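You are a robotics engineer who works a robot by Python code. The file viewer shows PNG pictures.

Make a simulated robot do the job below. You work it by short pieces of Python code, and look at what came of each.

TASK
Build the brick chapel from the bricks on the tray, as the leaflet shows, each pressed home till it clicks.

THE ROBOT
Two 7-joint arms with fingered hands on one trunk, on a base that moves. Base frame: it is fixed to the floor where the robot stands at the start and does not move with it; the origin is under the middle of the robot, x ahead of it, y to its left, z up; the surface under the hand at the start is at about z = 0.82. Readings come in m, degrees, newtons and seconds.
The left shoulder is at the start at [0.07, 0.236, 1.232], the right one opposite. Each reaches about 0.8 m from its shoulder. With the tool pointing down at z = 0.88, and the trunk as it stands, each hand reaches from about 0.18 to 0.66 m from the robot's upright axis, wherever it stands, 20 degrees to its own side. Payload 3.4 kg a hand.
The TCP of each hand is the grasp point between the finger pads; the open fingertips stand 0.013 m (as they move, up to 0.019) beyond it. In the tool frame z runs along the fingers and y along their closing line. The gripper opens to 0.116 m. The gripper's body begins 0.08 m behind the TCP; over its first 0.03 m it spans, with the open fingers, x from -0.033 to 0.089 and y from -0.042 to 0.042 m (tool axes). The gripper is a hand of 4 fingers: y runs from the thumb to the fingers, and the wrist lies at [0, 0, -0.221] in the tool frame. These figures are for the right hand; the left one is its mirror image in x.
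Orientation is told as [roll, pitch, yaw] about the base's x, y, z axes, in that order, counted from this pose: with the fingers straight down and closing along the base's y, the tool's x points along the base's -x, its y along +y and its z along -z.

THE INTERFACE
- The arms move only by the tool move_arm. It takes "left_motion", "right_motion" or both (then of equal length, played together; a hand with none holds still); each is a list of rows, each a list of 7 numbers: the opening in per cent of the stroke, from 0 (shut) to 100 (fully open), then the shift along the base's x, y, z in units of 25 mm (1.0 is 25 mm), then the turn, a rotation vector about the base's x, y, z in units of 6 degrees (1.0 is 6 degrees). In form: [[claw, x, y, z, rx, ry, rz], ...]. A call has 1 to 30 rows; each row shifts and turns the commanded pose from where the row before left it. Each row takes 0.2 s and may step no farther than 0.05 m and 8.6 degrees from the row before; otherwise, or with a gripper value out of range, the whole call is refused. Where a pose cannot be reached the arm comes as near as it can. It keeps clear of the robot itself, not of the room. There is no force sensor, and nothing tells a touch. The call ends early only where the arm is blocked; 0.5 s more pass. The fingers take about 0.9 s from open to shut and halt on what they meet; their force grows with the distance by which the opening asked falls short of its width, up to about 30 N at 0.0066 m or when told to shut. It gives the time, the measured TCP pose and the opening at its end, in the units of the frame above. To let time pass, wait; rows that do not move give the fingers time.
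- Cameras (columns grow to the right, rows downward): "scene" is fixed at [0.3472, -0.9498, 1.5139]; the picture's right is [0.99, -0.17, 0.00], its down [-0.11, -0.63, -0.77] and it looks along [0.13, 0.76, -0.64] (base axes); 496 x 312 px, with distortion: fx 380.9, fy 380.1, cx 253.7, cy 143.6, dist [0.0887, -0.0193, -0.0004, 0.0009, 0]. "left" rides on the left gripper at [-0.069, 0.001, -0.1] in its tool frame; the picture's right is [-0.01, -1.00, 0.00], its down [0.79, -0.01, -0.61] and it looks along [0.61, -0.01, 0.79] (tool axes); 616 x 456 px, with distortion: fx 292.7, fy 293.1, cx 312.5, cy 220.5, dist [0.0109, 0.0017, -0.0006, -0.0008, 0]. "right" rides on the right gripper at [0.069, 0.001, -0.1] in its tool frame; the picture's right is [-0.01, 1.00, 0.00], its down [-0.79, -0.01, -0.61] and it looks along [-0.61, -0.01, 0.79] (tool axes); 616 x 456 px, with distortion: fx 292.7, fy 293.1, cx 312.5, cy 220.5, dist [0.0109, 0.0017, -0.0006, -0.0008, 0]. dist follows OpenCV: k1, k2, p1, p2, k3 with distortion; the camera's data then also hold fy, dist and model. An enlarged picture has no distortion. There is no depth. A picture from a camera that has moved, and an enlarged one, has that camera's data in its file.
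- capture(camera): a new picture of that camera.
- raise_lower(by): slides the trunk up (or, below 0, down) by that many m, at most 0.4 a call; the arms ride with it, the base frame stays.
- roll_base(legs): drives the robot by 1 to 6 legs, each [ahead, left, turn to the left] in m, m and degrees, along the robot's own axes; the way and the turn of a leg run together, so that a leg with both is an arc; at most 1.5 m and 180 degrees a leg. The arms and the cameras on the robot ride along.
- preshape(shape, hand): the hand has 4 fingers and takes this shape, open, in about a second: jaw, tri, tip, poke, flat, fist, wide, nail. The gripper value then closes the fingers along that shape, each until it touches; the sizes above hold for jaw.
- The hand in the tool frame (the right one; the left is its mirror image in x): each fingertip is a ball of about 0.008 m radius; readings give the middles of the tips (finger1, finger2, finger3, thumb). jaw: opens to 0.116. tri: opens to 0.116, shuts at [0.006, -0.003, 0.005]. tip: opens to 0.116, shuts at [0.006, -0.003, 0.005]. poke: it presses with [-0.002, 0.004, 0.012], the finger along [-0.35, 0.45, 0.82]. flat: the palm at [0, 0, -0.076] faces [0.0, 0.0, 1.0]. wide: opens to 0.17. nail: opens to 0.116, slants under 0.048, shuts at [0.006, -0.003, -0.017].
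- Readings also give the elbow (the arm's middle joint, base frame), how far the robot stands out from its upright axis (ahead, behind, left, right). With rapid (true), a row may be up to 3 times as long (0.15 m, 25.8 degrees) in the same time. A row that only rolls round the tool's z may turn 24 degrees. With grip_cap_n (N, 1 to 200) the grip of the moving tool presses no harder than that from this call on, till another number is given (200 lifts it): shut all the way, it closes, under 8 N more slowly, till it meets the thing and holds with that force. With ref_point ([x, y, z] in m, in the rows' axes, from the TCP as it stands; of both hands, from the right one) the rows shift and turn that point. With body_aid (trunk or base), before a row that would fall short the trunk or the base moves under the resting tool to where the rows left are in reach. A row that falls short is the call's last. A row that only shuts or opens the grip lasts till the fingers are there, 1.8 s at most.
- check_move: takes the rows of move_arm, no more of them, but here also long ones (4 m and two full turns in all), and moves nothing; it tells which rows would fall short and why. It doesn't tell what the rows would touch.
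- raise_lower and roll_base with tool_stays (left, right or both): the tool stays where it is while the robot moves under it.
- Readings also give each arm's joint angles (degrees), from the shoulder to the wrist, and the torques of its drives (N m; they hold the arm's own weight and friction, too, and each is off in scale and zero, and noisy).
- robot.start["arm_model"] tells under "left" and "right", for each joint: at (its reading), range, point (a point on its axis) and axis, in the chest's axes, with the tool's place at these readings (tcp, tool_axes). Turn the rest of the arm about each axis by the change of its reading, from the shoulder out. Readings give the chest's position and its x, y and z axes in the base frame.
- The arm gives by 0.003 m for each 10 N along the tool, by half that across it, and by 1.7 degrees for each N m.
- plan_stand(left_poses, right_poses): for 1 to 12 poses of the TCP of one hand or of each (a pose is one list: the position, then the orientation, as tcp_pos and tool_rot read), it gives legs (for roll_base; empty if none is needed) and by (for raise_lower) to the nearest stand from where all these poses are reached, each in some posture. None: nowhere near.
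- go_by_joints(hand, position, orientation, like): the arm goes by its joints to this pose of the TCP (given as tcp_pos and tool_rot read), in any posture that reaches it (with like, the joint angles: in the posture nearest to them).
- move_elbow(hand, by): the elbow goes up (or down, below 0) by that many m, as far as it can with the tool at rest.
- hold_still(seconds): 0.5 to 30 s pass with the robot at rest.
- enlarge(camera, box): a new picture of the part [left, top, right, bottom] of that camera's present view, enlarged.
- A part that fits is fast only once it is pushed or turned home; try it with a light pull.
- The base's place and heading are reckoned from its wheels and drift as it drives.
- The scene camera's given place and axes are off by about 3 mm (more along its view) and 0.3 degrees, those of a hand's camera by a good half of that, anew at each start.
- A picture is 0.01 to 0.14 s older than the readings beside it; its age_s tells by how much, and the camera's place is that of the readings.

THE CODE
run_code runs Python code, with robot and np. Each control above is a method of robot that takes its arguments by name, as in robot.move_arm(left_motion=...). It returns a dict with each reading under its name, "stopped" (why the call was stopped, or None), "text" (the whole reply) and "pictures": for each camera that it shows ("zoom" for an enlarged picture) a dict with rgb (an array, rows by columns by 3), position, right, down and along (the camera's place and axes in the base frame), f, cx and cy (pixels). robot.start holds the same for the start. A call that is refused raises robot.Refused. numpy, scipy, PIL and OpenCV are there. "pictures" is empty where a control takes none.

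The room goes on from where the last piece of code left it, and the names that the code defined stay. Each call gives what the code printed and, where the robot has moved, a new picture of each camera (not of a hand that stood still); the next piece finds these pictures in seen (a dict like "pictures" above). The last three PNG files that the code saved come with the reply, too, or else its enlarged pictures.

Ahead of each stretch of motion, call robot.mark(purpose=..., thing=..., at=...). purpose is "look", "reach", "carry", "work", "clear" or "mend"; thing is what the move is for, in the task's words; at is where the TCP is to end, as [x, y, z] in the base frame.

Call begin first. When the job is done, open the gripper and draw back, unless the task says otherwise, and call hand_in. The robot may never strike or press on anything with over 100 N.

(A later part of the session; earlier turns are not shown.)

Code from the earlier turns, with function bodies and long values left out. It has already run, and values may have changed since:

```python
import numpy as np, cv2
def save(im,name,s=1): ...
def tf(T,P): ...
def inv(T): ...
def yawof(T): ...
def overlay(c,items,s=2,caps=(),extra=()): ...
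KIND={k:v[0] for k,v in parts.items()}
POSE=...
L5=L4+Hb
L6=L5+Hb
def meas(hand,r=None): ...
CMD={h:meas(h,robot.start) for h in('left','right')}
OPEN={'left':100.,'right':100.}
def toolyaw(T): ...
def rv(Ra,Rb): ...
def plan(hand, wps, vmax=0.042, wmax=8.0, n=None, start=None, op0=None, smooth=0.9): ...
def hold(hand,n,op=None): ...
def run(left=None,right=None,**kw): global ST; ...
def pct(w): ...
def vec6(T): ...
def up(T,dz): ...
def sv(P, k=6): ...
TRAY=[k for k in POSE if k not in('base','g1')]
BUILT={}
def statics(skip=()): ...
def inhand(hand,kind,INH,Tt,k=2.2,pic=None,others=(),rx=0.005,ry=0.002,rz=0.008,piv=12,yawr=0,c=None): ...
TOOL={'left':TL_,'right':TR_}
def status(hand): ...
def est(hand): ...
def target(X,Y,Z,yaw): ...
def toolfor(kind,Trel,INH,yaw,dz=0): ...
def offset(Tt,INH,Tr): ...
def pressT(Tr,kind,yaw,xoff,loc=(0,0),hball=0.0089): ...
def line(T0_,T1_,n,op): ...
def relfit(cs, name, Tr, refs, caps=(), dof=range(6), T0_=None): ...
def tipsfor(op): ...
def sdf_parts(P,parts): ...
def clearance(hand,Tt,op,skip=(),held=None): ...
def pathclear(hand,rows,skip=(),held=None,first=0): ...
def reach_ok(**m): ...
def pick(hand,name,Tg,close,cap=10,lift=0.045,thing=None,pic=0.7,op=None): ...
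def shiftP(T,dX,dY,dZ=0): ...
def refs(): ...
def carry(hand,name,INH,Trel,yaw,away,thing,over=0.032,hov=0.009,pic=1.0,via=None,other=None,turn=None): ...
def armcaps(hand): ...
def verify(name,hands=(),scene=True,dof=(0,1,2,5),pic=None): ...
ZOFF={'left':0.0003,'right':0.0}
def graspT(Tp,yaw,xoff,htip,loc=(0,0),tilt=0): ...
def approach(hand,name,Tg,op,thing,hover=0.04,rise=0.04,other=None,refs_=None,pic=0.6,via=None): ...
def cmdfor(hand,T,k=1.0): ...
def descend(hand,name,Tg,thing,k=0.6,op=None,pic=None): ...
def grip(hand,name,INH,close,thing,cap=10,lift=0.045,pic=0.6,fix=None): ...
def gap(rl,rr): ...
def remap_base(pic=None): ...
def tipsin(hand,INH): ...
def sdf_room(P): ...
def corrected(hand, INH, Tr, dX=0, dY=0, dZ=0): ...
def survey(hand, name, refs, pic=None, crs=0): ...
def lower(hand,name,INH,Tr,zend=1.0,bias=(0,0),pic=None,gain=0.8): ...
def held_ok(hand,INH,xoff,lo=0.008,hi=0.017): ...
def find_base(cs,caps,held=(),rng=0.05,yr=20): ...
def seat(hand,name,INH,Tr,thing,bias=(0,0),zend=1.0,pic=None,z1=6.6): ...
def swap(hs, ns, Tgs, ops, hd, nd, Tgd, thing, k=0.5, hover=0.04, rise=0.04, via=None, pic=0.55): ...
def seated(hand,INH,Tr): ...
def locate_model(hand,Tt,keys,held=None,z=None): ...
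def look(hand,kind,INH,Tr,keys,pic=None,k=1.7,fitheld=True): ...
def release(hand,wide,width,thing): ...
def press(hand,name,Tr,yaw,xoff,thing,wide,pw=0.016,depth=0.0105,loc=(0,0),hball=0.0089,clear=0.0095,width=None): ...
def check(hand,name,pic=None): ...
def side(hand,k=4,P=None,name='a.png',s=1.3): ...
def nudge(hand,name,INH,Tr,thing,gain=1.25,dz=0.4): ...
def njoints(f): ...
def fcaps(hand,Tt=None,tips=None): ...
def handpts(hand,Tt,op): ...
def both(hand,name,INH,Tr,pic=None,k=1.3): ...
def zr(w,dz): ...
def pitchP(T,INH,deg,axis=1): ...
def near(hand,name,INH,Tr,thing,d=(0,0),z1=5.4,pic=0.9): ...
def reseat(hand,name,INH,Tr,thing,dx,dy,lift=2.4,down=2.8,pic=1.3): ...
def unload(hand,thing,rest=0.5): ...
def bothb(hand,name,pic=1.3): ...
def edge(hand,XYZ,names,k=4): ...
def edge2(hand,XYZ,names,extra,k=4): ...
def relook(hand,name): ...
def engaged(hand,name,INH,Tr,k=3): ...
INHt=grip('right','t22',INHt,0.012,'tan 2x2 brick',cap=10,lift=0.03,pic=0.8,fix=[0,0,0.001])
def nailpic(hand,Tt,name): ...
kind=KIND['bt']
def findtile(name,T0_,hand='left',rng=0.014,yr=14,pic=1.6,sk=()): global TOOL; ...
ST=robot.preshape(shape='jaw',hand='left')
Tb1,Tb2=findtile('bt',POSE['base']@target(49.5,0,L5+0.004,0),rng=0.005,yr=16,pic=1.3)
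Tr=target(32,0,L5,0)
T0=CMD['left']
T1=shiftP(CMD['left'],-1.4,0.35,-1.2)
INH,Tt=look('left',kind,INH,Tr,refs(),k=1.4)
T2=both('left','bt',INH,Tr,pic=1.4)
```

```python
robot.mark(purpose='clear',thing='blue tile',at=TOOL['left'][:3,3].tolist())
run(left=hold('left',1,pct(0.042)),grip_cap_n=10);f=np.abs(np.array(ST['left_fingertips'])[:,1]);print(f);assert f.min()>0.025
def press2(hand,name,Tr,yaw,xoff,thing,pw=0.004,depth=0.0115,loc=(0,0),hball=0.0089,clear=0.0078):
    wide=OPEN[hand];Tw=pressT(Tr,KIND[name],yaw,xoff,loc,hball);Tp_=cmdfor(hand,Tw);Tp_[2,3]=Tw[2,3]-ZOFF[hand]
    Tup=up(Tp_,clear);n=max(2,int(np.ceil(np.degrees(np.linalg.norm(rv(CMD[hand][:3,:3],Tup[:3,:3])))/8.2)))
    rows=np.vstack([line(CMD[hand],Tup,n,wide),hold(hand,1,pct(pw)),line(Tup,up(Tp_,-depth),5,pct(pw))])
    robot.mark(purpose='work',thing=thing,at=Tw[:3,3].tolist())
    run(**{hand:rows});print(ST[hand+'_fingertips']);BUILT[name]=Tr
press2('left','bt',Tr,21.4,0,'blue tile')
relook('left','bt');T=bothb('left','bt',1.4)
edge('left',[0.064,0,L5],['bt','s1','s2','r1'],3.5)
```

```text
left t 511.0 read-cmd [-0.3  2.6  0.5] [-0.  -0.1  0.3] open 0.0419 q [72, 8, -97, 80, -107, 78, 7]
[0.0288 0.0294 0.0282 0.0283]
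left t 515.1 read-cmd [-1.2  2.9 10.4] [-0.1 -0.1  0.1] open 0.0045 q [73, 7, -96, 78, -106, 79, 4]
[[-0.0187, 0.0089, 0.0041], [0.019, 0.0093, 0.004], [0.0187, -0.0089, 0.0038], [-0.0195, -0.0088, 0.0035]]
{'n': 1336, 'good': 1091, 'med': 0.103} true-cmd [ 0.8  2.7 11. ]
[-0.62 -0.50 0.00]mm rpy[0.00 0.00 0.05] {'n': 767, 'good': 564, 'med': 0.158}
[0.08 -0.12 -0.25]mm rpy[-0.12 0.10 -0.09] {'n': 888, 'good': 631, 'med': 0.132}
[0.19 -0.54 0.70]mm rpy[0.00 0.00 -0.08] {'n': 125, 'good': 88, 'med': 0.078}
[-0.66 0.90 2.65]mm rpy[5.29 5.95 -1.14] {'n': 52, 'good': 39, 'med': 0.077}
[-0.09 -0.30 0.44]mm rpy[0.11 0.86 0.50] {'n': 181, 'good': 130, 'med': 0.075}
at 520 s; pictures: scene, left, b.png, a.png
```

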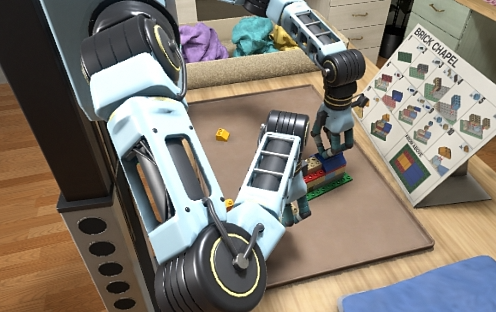

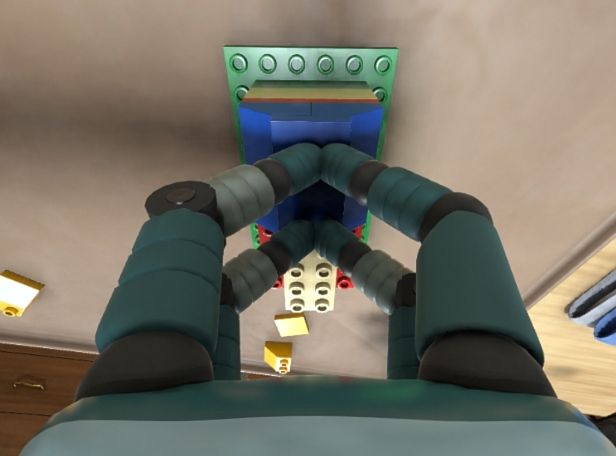

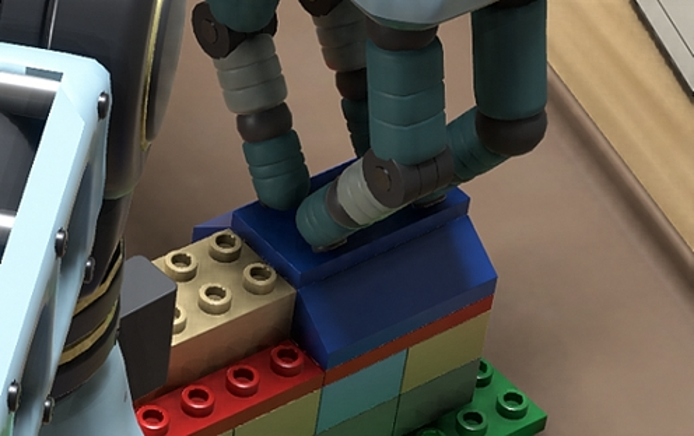

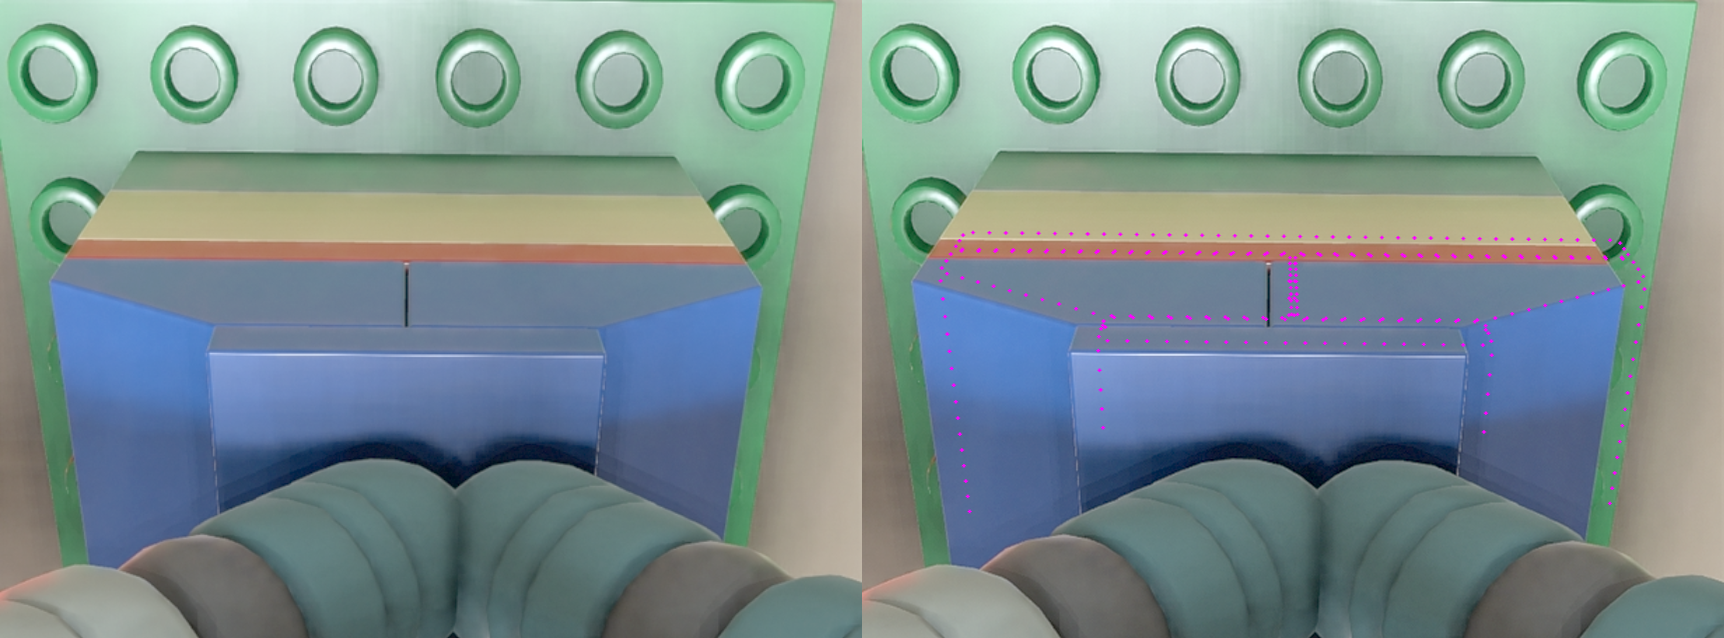

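```python
INHt,i=inhand('right',KIND['t22'],INHt,est('right'),pic=1.0);tipsin('right',INHt)
Tgo1=graspT(POSE['o1'],yawof(POSE['o1'])-90,0.019,0.0108,(0,0.004));print(clearance('left',Tgo1,pct(0.041),['o1']),toolyaw(Tgo1))
T0=CMD['left'];rl=plan('left',[(up(T0,0.016),None,0.35),(up(T0,0.032),None,0.7),(up(Tgo1,0.075),pct(0.041),1),(up(Tgo1,0.04),None,0.7)])
kind=KIND['t22'];Th,Tr=toolfor(kind,target(-32,0,L5,0),INHt,21.4,0)
rr=np.vstack([hold('right',4),plan('right',[(shiftP(up(Th,0.016),-16,-30),None,0.7),(shiftP(up(Th,0.009),-6,-2),None,0.4)])])
print(len(rl),len(rr),pathclear('left',rl,first=4),pathclear('right',rr,held=(kind,INHt)),gap(rl,rr),reach_ok(left=rl,right=rr),clearance('right',up(Th,0.0033),pct(0.027)))
```

```text
in tool [-19.09 0.53 15.44]mm rpy[-179.55 0.10 -179.84] {'n': 87, 'good': 77, 'med': 0.064}
tips in brick frame [[-38.4, 5.9, 15.8], [0.3, 20.8, 11.7], [-0.1, -21.6, 10.8], [-37.5, -11.9, 13.6]]
((np.float64(159.5), 'r2'), np.float64(2.8)) -21.735774692791512
left hand would fall short: row 10 (row 10: joint 4 at its end (1 is at the shoulder); short by 0.011 m and 1.0 degrees; another posture of the arm reaches the last pose; with body_aid the robot looks for a place from which the rows are in reach)
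left fingertips at the last pose, as now bent (base frame): [[0.436, -0.099, 0.88], [0.401, -0.083, 0.88], [0.397, -0.093, 0.879], [0.431, -0.109, 0.879]]
right fingertips at the last pose, as now bent (base frame): [[0.544, -0.327, 0.919], [0.574, -0.3, 0.915], [0.59, -0.339, 0.915], [0.551, -0.345, 0.917]]
12 12 (24.0, 'o1', 11) (5.0, 'ta', 11) 0.092 False ((np.float64(6.3), 'ta'), np.float64(76.0))
at 523 s; pictures: scene, a.png
```

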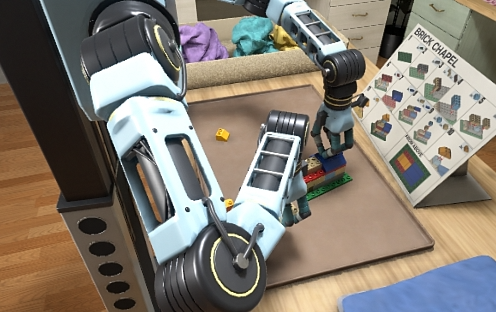

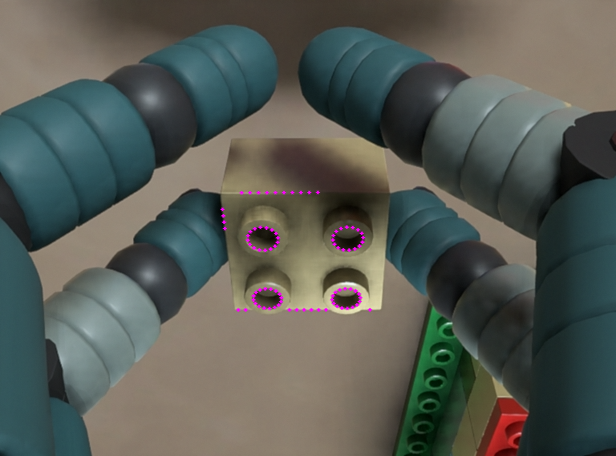

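```python
robot.mark(purpose='clear',thing='blue tile',at=up(CMD['left'],0.074)[:3,3].tolist())
run(left=line(CMD['left'],up(CMD['left'],0.014),2,OPEN['left']))
a0,b0=meas('left'),meas('right')
ST=robot.raise_lower(by=0.06)
print(np.round((meas('left')-a0)[:3,3]*1000,1),np.round((meas('right')-b0)[:3,3]*1000,1),ST['chest position'])
CMD['left']=up(CMD['left'],0.06);CMD['right']=up(CMD['right'],0.06);status('left');status('right')
remap_base()
c=sv(tf(POSE['base'],[0.02,0,L5]),6);save(np.hstack([cv2.resize(c['rgb'],None,fx=1.9,fy=1.9),overlay(c,statics(TRAY),1.9)]),'a.png')
rl=plan('left',[(up(Tgo1,0.075),pct(0.041),1),(up(Tgo1,0.04),None,0.7)])
Th,Tr=toolfor(kind,target(-32,0,L5,0),INHt,21.4,0)
rr=np.vstack([hold('right',3),plan('right',[(shiftP(up(Th,0.022),-16,-30),None,0.7),(shiftP(up(Th,0.009),-6,-2),None,0.4)])])
print(len(rl),len(rr),pathclear('left',rl),pathclear('right',rr,held=(kind,INHt)),gap(rl,rr),reach_ok(left=rl,right=rr))
```

```text
left t 523.7 read-cmd [-1.4  2.6  1.6] [ 0.2 -0.1  0.3] open 0.0039 q [73, 8, -96, 79, -105, 80, 5]
[ 0.7  1.6 58.7] [ 1.5 -1.2 58.8] [0.2033, -0.2589, 1.3451]
left t 525.0 read-cmd [-0.7  4.2  0.3] [ 0.1 -0.   0.3] open 0.0038 q [74, 8, -96, 79, -105, 79, 5]
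right t 525.0 read-cmd [ 0.6 -7.8 -4.1] [ 0.1 -0.5  0.3] open 0.0223 q [20, 61, -56, 135, -132, 88, 129]
plate moved [-0.52 0.09 0.00]mm rpy[0.00 0.00 0.02] {'n': 1256, 'good': 960, 'med': 0.132}
11 11 (24.0, 'o1', 10) (5.0, 'ta', 10) 0.098 True
at 529 s; pictures: scene, right, left, a.png
```

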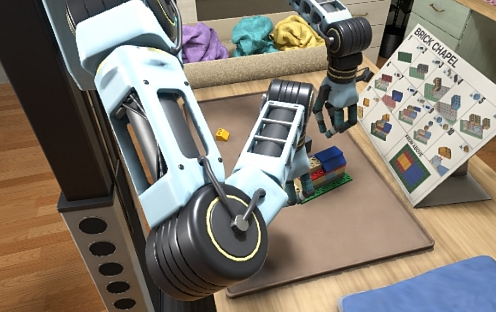

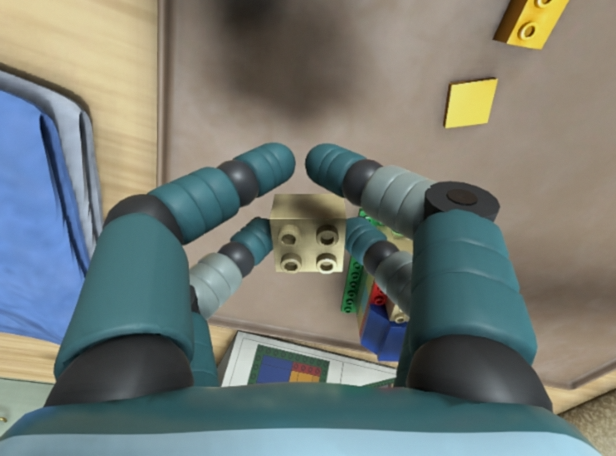

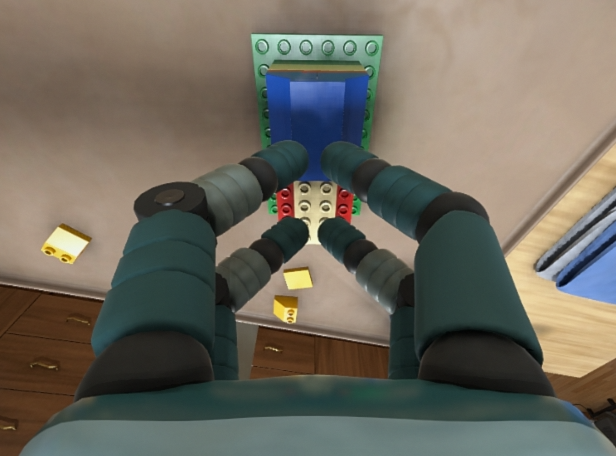

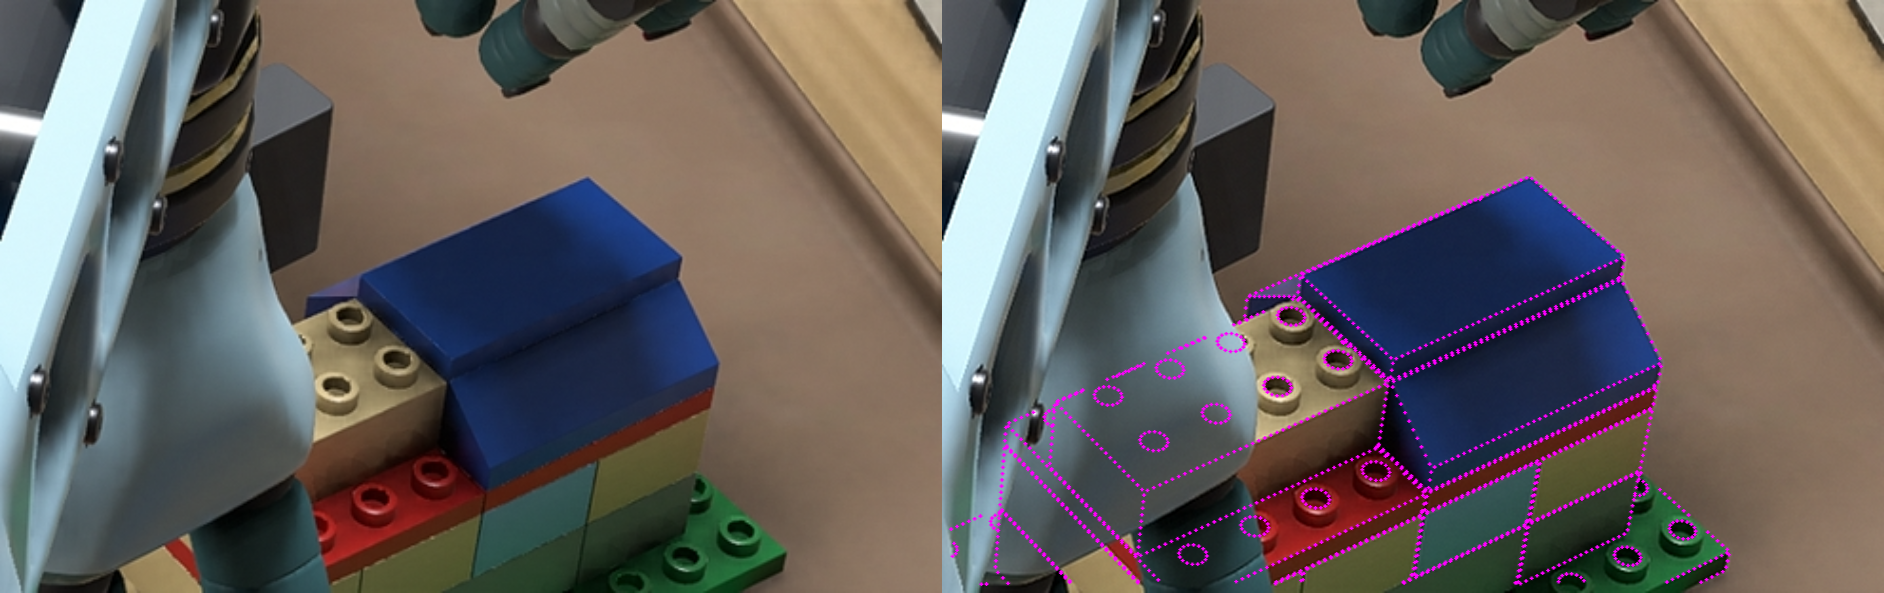

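```python
rr=np.vstack([hold('right',3),plan('right',[(shiftP(up(Th,0.025),-16,-30),None,0.7),(shiftP(up(Th,0.012),-6,0),None,0.4)])])
robot.mark(purpose='carry',thing='tan 2x2 brick',at=Th[:3,3].tolist())
run(left=rl,right=rr)
survey('left','o1',[],pic=0.7)
INH,Tt=look('right',kind,INHt,Tr,refs(),pic=1.2)
```

```text
left t 532.4 read-cmd [-2.3  4.   0.9] [-0.2 -0.3  0.2] open 0.0393 q [66, 50, -126, 132, -144, 65, -12]
right t 532.4 read-cmd [ 0.8 -4.2 -3.2] [ 0.  -0.4  0.3] open 0.0223 q [31, 27, -64, 107, -141, 96, 133]
o1 seen off by [-0.5  0.   0.5] 0.2 {'n': 160, 'good': 149, 'med': 0.06} true-cmd [-1.7  4.   0.4]
in tool [-19.55 0.41 15.85]mm rpy[-179.78 0.29 -179.81] {'n': 86, 'good': 86, 'med': 0.054}
{'n': 977, 'good': 800, 'med': 0.069} true-cmd [ 0.3 -4.2 -1.3] [ 0.  -0.6  0.3] OFFSET [-6.65 -4.12 10.51]mm rpy[-0.46 -0.74 0.31]
at 536 s; pictures: scene, right, left, b.png, a.png
```

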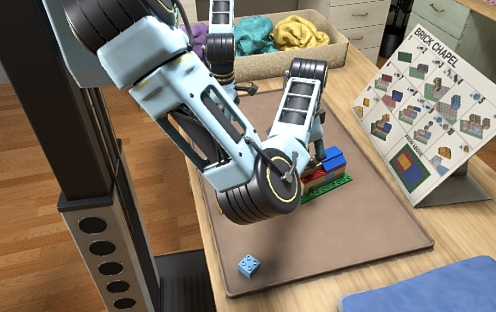

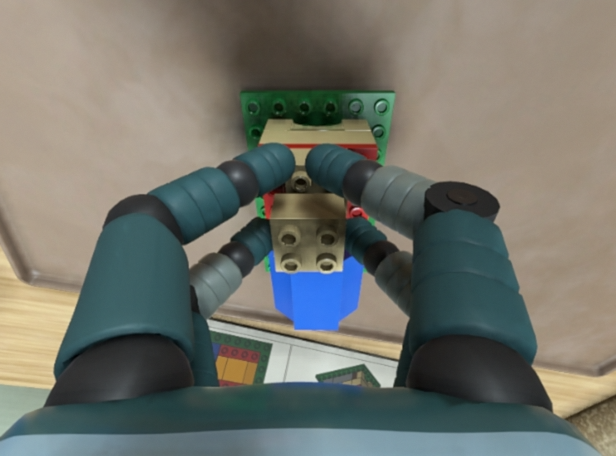

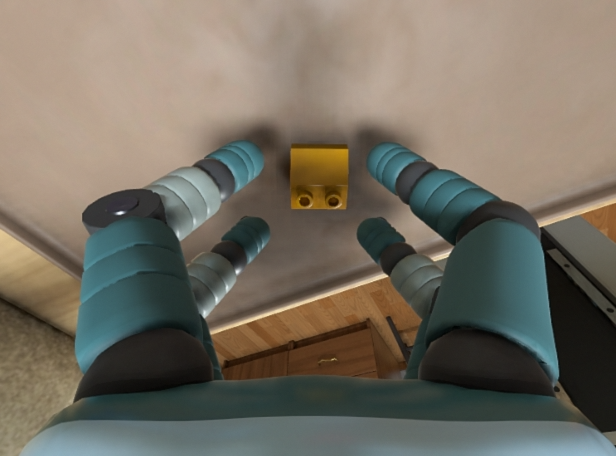

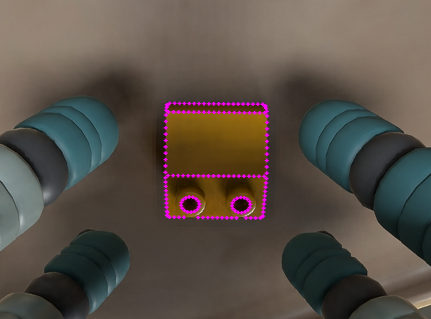

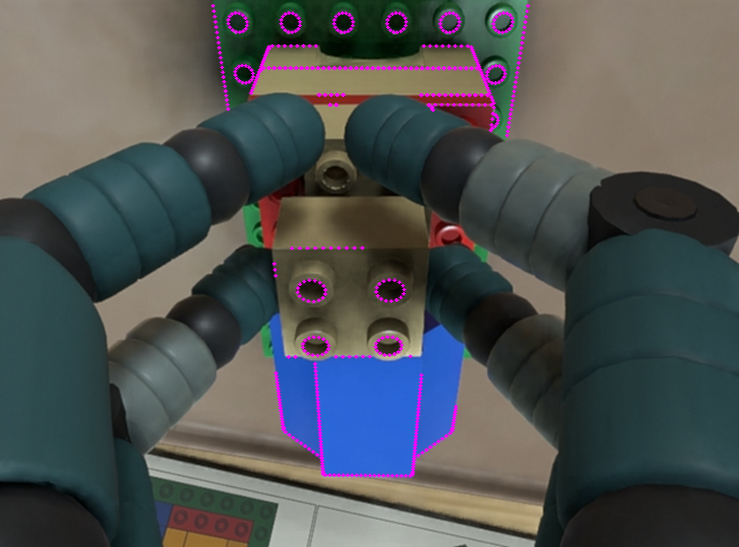

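```python
def fcaps_jaw(hand,Tt=None,tips=None):
    Tt=meas(hand) if Tt is None else Tt;cs=[]
    for f in (ST[hand+'_fingertips'] if tips is None else tips):
        f=np.array(f);s=np.sign(f[1]);ay=abs(f[1]);k=np.clip((0.03-ay)/0.02,0,1.2)
        dj=np.array([f[0],s*(ay+0.004+0.007*k),f[2]-0.016+0.003*k]);mj=np.array([f[0],s*(0.028+0.73*ay+0.008*k),-0.040]);kn=np.array([f[0],s*0.032,-0.080])
        cs+=[(tf(Tt,f),tf(Tt,dj),0.009),(tf(Tt,dj),tf(Tt,mj),0.0105),(tf(Tt,mj),tf(Tt,kn),0.0125)]
    cs+=[(tf(Tt,[x,-0.04,-0.092]),tf(Tt,[x,0.04,-0.092]),0.014) for x in(-0.021,0.021)]
    return cs
INH,Tt=look('right',kind,INH,Tr,refs())
INH=near('right','t22',INH,Tr,'tan 2x2 brick',(-0.3,-0.3),z1=5.8,pic=None)
T2=both('right','t22',INH,Tr,pic=1.4);edge2('right',[-0.04,0,L5+0.008],['ta','bt','r2'],[(kind,T2)],2.6)
```

```text
in tool [-18.54 0.53 14.99]mm rpy[-179.59 -0.28 -179.79] {'n': 160, 'good': 156, 'med': 0.07}
{'n': 1190, 'good': 957, 'med': 0.087} true-cmd [ 0.3 -4.1 -1.2] [-0.1 -0.6  0.3] OFFSET [-7.63 -3.88 11.45]mm rpy[-0.34 -0.11 0.24]
right t 539.1 read-cmd [-0.4 -6.3 -1.9] [-0.2  0.   0.5] open 0.0223 q [31, 26, -64, 105, -142, 95, 133]
in tool [-18.54 0.54 14.99]mm rpy[-179.54 -0.28 -179.80] {'n': 160, 'good': 155, 'med': 0.065}
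{'n': 1233, 'good': 973, 'med': 0.109} true-cmd [-1.1 -6.5 -1.4] [-0.2 -0.3  0.5] OFFSET [-2.51 -1.96 5.47]mm rpy[-0.23 -0.23 0.26]
[0.03 0.04 0.00]mm rpy[0.00 0.00 -0.01] {'n': 1645, 'good': 944, 'med': 0.144}
[0.08 -0.01 -0.21]mm rpy[0.04 -0.07 0.01] {'n': 797, 'good': 582, 'med': 0.122}
[-2.04 -2.30 5.47]mm rpy[-0.23 -0.23 0.61] {'n': 45, 'good': 22, 'med': 0.045}
[-2.81 -1.96 5.73]mm rpy[-0.15 0.27 0.23] {'n': 161, 'good': 141, 'med': 0.099}
[-2.47 -2.01 5.56]mm rpy[-0.22 -0.13 0.31] {'n': 204, 'good': 151, 'med': 0.138}
at 544 s; pictures: scene, right, a.png, b.png
```

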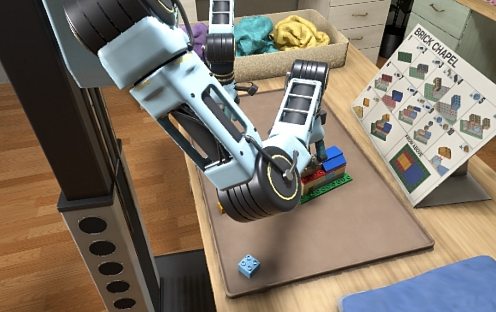

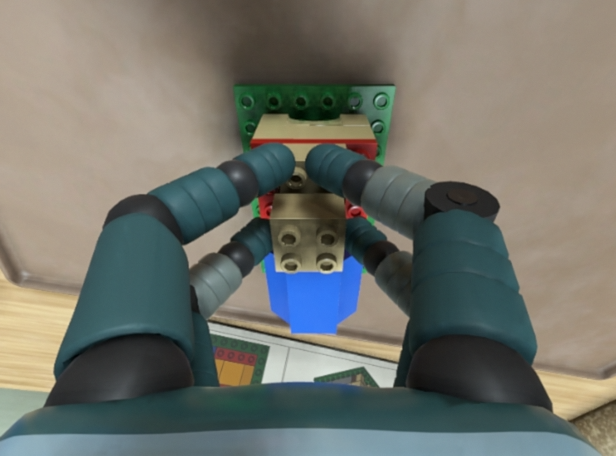

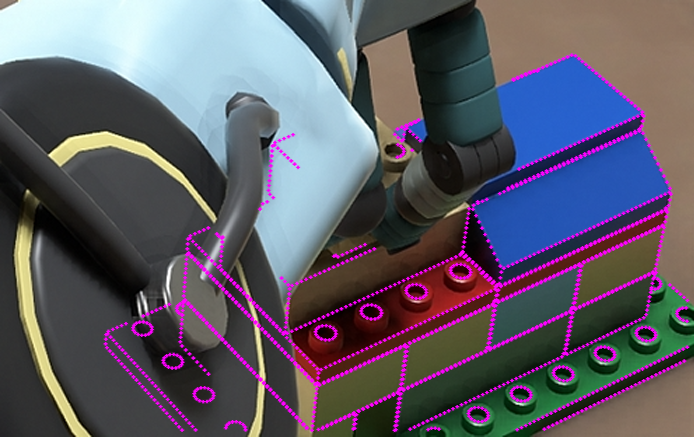

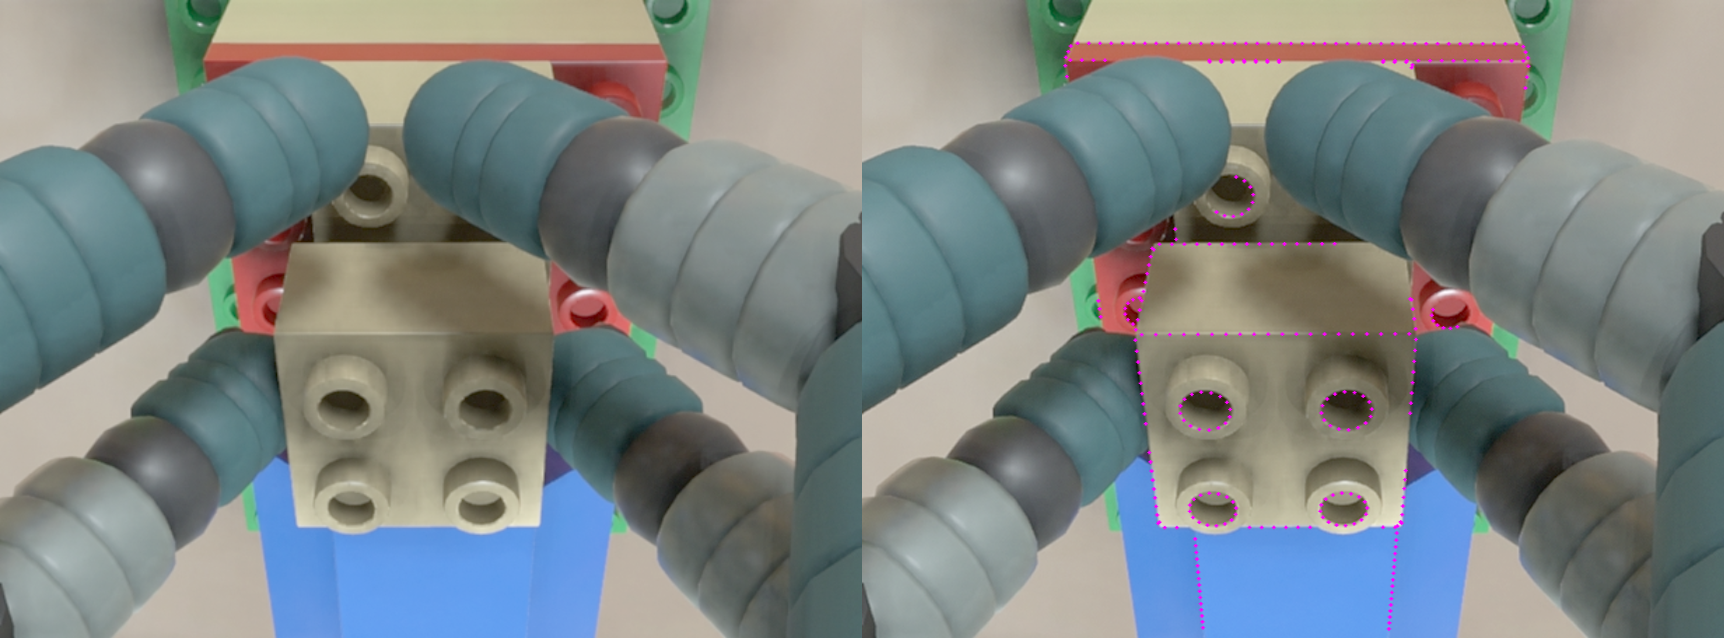

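```python
run(right=line(CMD['right'],shiftP(CMD['right'],2.1,1.7,0),2,OPEN['right']))
INH,Tt=look('right',kind,INH,Tr,refs(),pic=0.9)
v=vec6(offset(Tt,INH,Tr))*1000;d=-(v[:2]-[-0.35,0])+[0.2,-0.3];print(d)
if np.abs(v[:2]-[-0.35,0]).max()<1.0:
    T1=shiftP(CMD['right'],d[0],d[1],-0.6);T2=up(T1,(2.0-v[2]+0.6)/1000)
    run(right=np.vstack([line(CMD['right'],T1,1,OPEN['right']),line(T1,T2,2,OPEN['right'])]))
    INH,Tt=look('right',kind,INH,Tr,refs(),pic=0.9);engaged('right','t22',INH,Tr)
```

```text
right t 546.5 read-cmd [-1.1 -5.4 -1.4] [-0.2  0.   0.5] open 0.0223 q [32, 25, -65, 104, -142, 95, 133]
in tool [-18.57 0.54 15.01]mm rpy[-179.55 -0.21 -179.83] {'n': 160, 'good': 152, 'med': 0.064}
{'n': 1241, 'good': 1008, 'med': 0.108} true-cmd [-1.3 -6.2 -1.3] [-0.2 -0.4  0.6] OFFSET [-0.47 0.04 5.55]mm rpy[-0.27 -0.40 0.31]
[ 0.31516947 -0.33728847]
right t 550.8 read-cmd [-1.  -4.3  0.5] [-0.2 -0.1  0.5] open 0.0223 q [32, 25, -65, 103, -142, 95, 132]
in tool [-18.37 0.38 14.48]mm rpy[-179.31 -0.79 -179.84] {'n': 160, 'good': 150, 'med': 0.049}
{'n': 1245, 'good': 996, 'med': 0.108} true-cmd [-0.6 -5.1  0.5] [-0.1 -0.5  0.1] OFFSET [0.72 0.27 4.41]mm rpy[0.00 0.07 -0.17]
3.2 [0.03 0.49 3.20]mm rpy[0.00 0.00 -0.34] {'n': 151, 'good': 78, 'med': 0.131}
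3.8 [1.47 0.30 3.80]mm rpy[0.00 0.00 -0.06] {'n': 158, 'good': 132, 'med': 0.08}
at 555 s; pictures: scene, right, a.png
```

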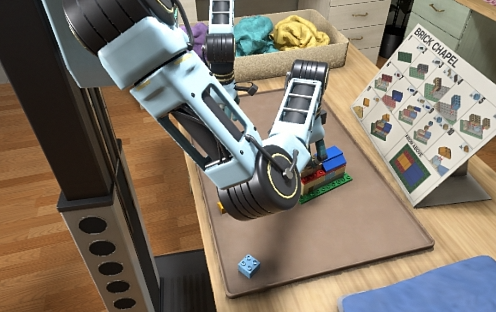

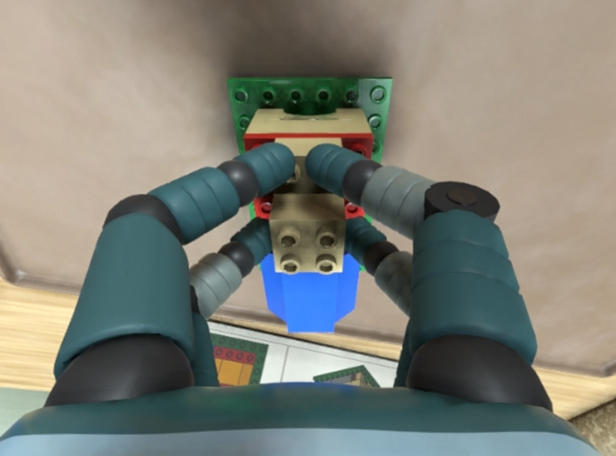

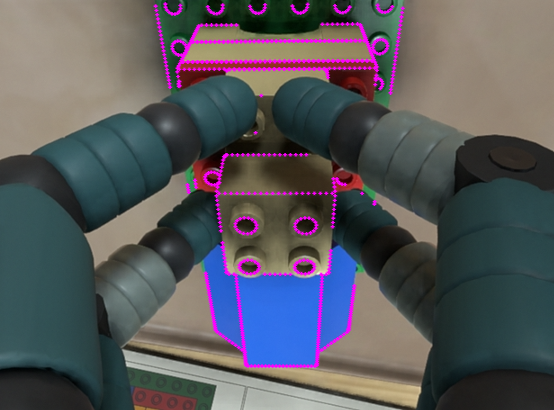

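```python
def reseat2(hand,name,INH,Tr,thing,dx,dy,lift=1.8,down=2.2,pic=0.9):
    robot.mark(purpose='mend',thing=thing,at=((POSE['base']@Tr)@inv(INH))[:3,3].tolist())
    op=OPEN[hand];T0=CMD[hand];T1=up(T0,lift/1000);T2=shiftP(T1,dx,dy);T3=up(T2,-down/1000)
    run(**{hand:np.vstack([line(T0,T1,1,op),line(T1,T2,2,op),line(T2,T3,2,op)])})
    INH,Tt=look(hand,KIND[name],INH,Tr,refs(),pic=pic);engaged(hand,name,INH,Tr);return INH
INH=reseat2('right','t22',INH,Tr,'tan 2x2 brick',-1.45,-0.3)
```

```text
right t 556.1 read-cmd [-0.3 -4.7 -0.6] [-0.  -0.5  0.2] open 0.0227 q [31, 25, -65, 104, -142, 95, 133]
in tool [-18.60 0.56 14.17]mm rpy[-179.27 0.10 -179.87] {'n': 162, 'good': 150, 'med': 0.045}
{'n': 1217, 'good': 967, 'med': 0.105} true-cmd [-0.5 -5.2 -0.5] [-0.1 -0.7  0.2] OFFSET [-0.44 0.02 3.40]mm rpy[0.03 -0.96 -0.03]
3.2 [-0.47 0.01 3.20]mm rpy[0.00 0.00 -0.01] {'n': 162, 'good': 156, 'med': 0.061}
3.8 [-0.96 0.06 3.80]mm rpy[0.00 0.00 -0.07] {'n': 163, 'good': 158, 'med': 0.082}
at 560 s; pictures: scene, a.png
```

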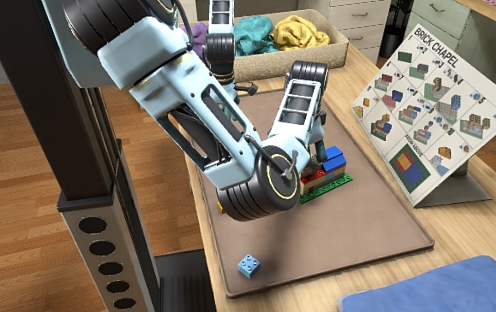

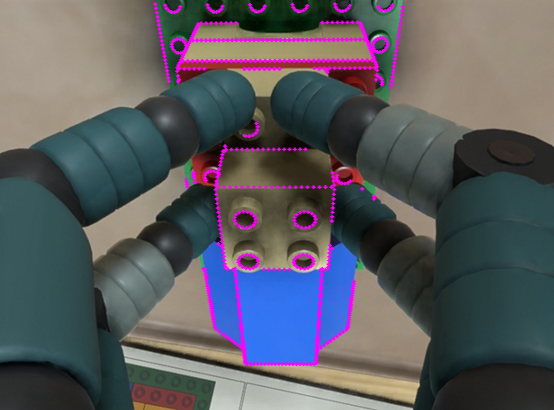

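```python
ZOFF['right']=-0.0013
assert release('right',0.042,0.0315,'tan 2x2 brick')
press2('right','t22',Tr,21.4,-0.019,'tan 2x2 brick',pw=0.004,depth=0.0095,hball=0.0117,clear=0.007)
print(check('right','t22'));edge('right',[-0.048,0,L5+0.004],['t22','ta','bt','r2'],3.5)
```

```text
right t 560.9 read-cmd [-1.2 -5.6 -2.7] [-0.2 -0.3  0. ] open 0.0408 q [31, 25, -65, 104, -142, 94, 133]
tips [29.4 29.3 29.2 29.2]
right t 564.5 read-cmd [ 0.2 -3.   5.7] [ 0.5 -1.1  0.4] open 0.0048 q [32, 26, -63, 106, -141, 96, 133]
[[0.0189, 0.0102, 0.0058], [-0.0193, 0.0071, 0.002], [-0.0181, -0.0135, 0.0053], [0.0188, -0.0098, 0.0044]]
t22 height off home (good, mm, n) (65, 0.05, 75) ref {'n': 1644, 'good': 1274, 'med': 0.122} true-cmd [-0.9 -3.6  6.8]
0.05
at 565 s; pictures: scene, right, a.png
```

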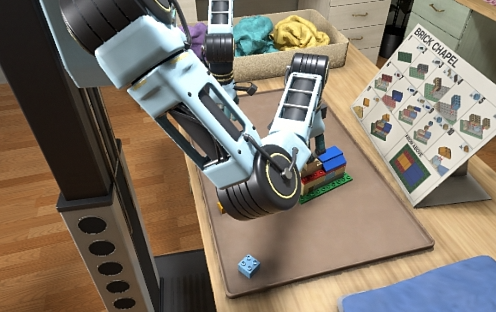

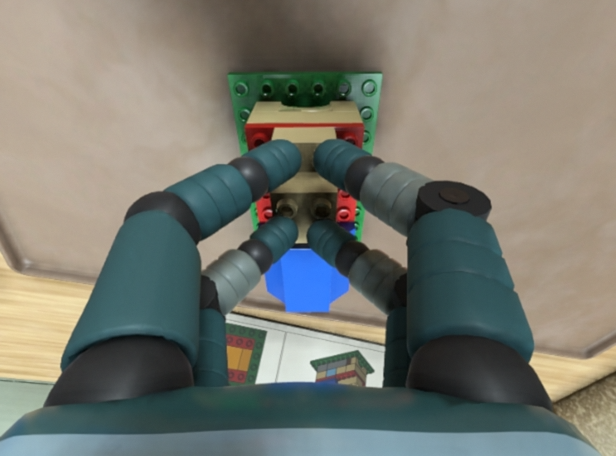

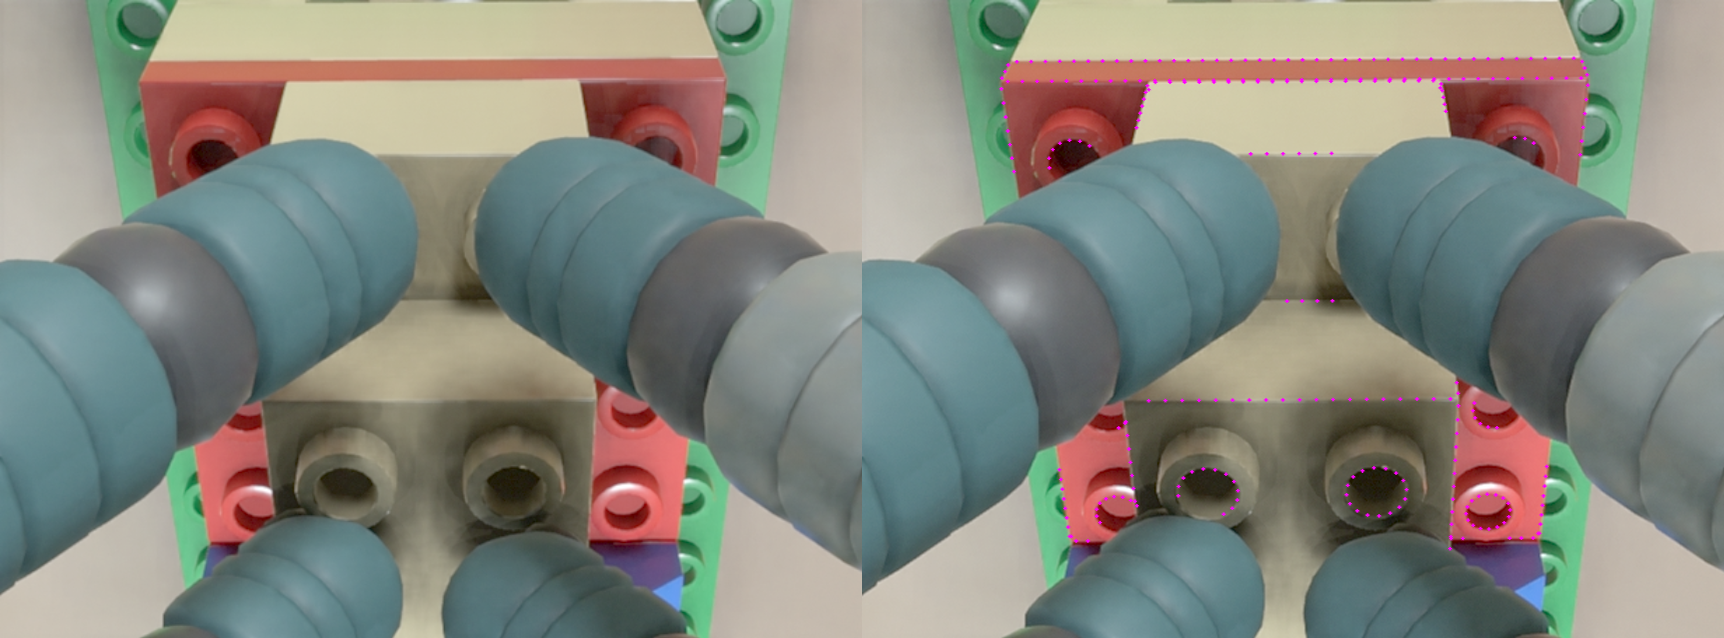

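```python
Tgl=graspT(POSE['lb3'],yawof(POSE['lb3']),0.019,0.0108);print(clearance('right',Tgl,pct(0.042),['lb3']))
Tgo1=graspT(POSE['o1'],yawof(POSE['o1'])-90,0.019,0.0105,(0,0.004))
Tc=cmdfor('left',Tgo1,0.8);rl=plan('left',[(up(Tc,0.012),None,0.45),(Tc,None,0.25)])
T0=CMD['right'];rr=plan('right',[(up(T0,0.014),None,0.35),(up(T0,0.026),None,0.7),(shiftP(up(T0,0.02),-40,-40),None,1),(up(Tgl,0.07),pct(0.042),1),(up(Tgl,0.04),None,0.7)])
a=pathclear('right',rr,first=4);b=pathclear('left',rl,['o1']);print(len(rl),len(rr),a,b,gap(rl,rr))
assert a[0]>3 and b[0]>0 and reach_ok(left=rl,right=rr)
robot.mark(purpose='reach',thing='light blue 2x2 brick',at=Tgl[:3,3].tolist())
run(left=rl,right=rr,grip_cap_n=10)
INHo,info=inhand('left',KIND['o1'],inv(Tgo1)@POSE['o1'],Tgo1,pic=0.8);tipsin('left',INHo)
import shutil;shutil.copy('a.png','b.png')
survey('right','lb3',[],pic=0.8);remap_base()
```

```text
((np.float64(88.9), 'o2'), np.float64(2.8))
5 11 (24.8, 'lb3', 10) (2.2, 'room', 4) 0.128
left t 568.1 read-cmd [-0.5  4.   1.5] [-0.2 -0.2  0.2] open 0.0393 q [61, 46, -126, 123, -145, 61, -12]
right t 568.1 read-cmd [ 0.9 -6.4 -1.2] [-0.  -0.4  0.1] open 0.0413 q [7, 74, -64, 132, -145, 65, 116]
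in tool [16.57 0.13 16.41]mm rpy[-179.41 0.15 89.87] {'n': 152, 'good': 143, 'med': 0.065}
tips in brick frame [[28.0, -35.7, 12.2], [27.8, 3.2, 11.2], [-28.1, 2.4, 12.2], [-28.4, -34.3, 11.5]]
lb3 seen off by [-1.  -0.5  0.1] 0.1 {'n': 187, 'good': 177, 'med': 0.056} true-cmd [ 1.9 -5.9 -1.4]
plate moved [0.49 -0.12 0.00]mm rpy[0.00 0.00 -0.00] {'n': 2107, 'good': 1436, 'med': 0.128}
at 568 s; pictures: scene, right, left, b.png, a.png
```

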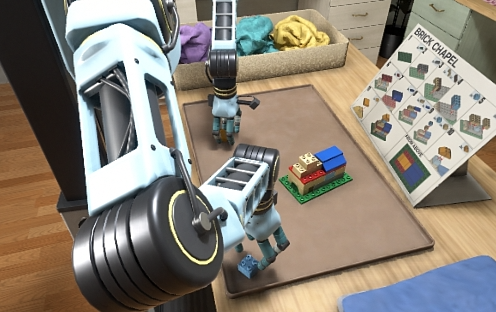

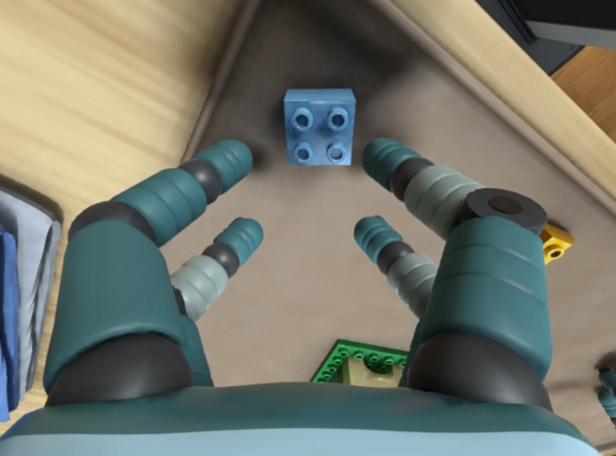

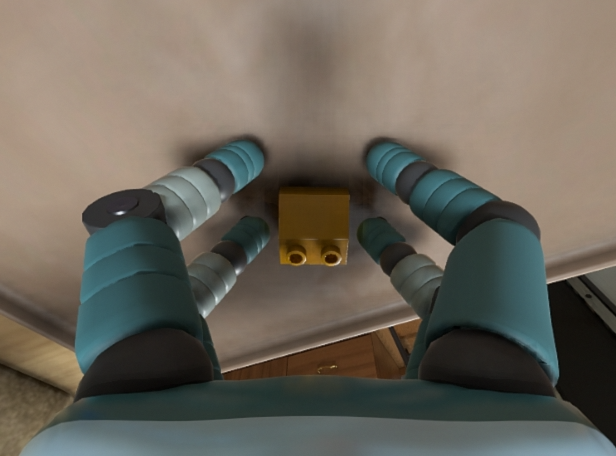

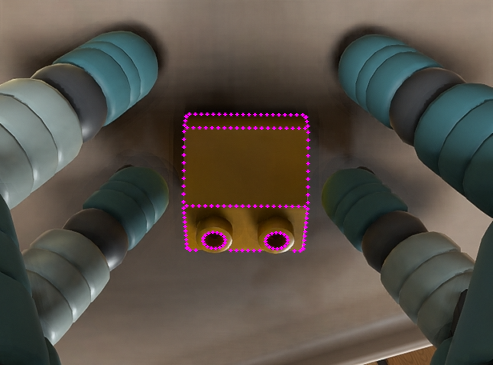

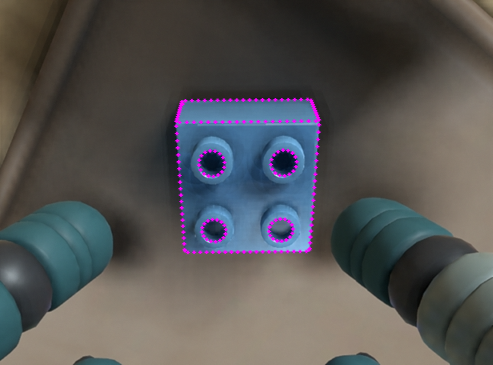

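```python
Tgl=graspT(POSE['lb3'],yawof(POSE['lb3']),0.019,0.0102)
INH,e=descend('right','lb3',Tgl,'light blue 2x2 brick',k=0.9);tipsin('right',INH)
assert np.abs(e[:2]).max()<0.003 and abs(e[2])<0.0025
INH=grip('right','lb3',INH,0.012,'light blue 2x2 brick',cap=10,lift=0.04,pic=1.0);tipsin('right',INH);print(held_ok('right',INH,0.019))
```

```text
right t 569.5 read-cmd [ 0.7 -5.5 -2. ] [-0.  -0.4  0.1] open 0.0413 q [6, 68, -66, 124, -149, 63, 115]
in tool [19.28 -0.22 14.77]mm rpy[-179.82 -0.30 -179.99] {'n': 184, 'good': 177, 'med': 0.048}
tool is off the grasp by [ 0.   0.3 -0.4] true-cmd [ 1.7 -5.  -1.7]
tips in brick frame [[0.1, 29.4, 9.0], [38.1, 29.7, 10.4], [37.9, -28.6, 10.0], [-0.2, -28.5, 9.4]]
right t 570.7 read-cmd [ 0.8 -5.8 -2.1] [-0.  -0.4  0.1] open 0.0229 q [6, 68, -66, 124, -149, 63, 115]
[[0.0179, 0.0223, 0.0052], [-0.0188, 0.0057, 0.0001], [-0.0196, -0.0067, -0.0007], [0.0193, -0.0206, 0.004]]
right t 572.1 read-cmd [-0.1 -5.8 -3.2] [ 0.  -0.5 -0. ] open 0.0222 q [6, 72, -63, 132, -146, 66, 116]
[[0.0179, 0.0223, 0.0052], [-0.0197, 0.0069, -0.0003], [-0.0196, -0.0067, -0.0007], [0.0185, -0.0204, 0.0055]]
in tool [19.12 0.89 14.44]mm rpy[179.82 -0.62 -179.79] {'n': 183, 'good': 181, 'med': 0.042}
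tips in brick frame [[1.0, 21.4, 9.3], [38.6, 6.1, 15.2], [38.6, -7.5, 15.5], [0.6, -21.3, 8.9]]
True
at 572 s; pictures: scene, right, a.png
```

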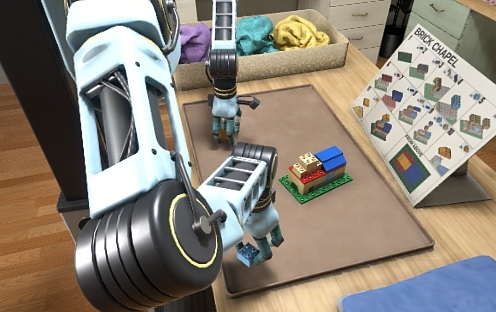

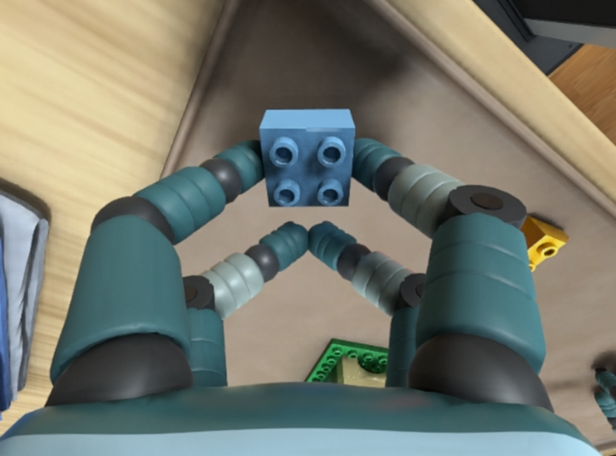

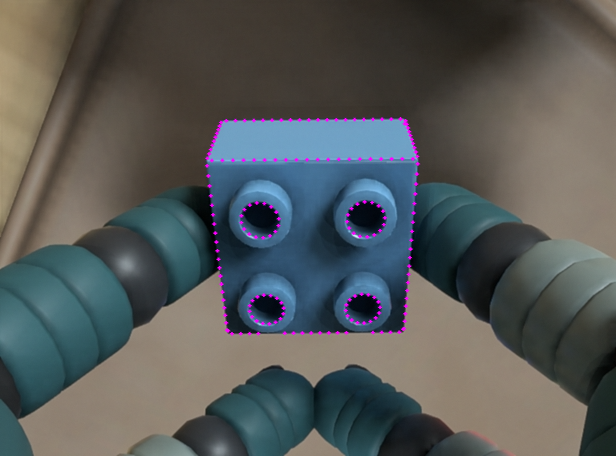

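```python
kind=KIND['lb3'];Th,Tr=toolfor(kind,target(-32,0,L6,0),INH,21.4,0)
def minus(T,o): T=T.copy();T[:3,3]-=np.array(o)/1000;return T
Thc=minus(Th,[-0.3,-5.0,-1.4])
rr=plan('right',[(shiftP(up(Thc,0.018),-35,-50),None,0.9),(shiftP(up(Thc,0.010),-4,-4),None,0.5),(shiftP(up(Thc,0.0075),-2,-2),None,0.3)])
pc=pathclear('right',rr,held=(kind,INH));print(len(rr),pc,gap(hold('left',1),rr));assert pc[0]>2 and reach_ok(right=rr)
robot.mark(purpose='carry',thing='light blue 2x2 brick',at=Th[:3,3].tolist())
run(right=rr)
INH,Tt=look('right',kind,INH,Tr,refs(),pic=1.2)
```

```text
11 (5.0, 't22', 10) 0.14
right t 574.8 read-cmd [-0.4 -4.2 -3. ] [-0.3 -0.2  0.5] open 0.0223 q [36, 21, -62, 98, -139, 97, 129]
in tool [19.09 0.88 14.49]mm rpy[179.89 -0.50 -179.90] {'n': 179, 'good': 170, 'med': 0.044}
{'n': 1518, 'good': 1349, 'med': 0.097} true-cmd [ 0.4 -5.  -2.4] [-0.2 -0.3  0.4] OFFSET [-1.24 -2.47 6.41]mm rpy[-0.20 -0.34 0.51]
at 575 s; pictures: scene, right, a.png
```

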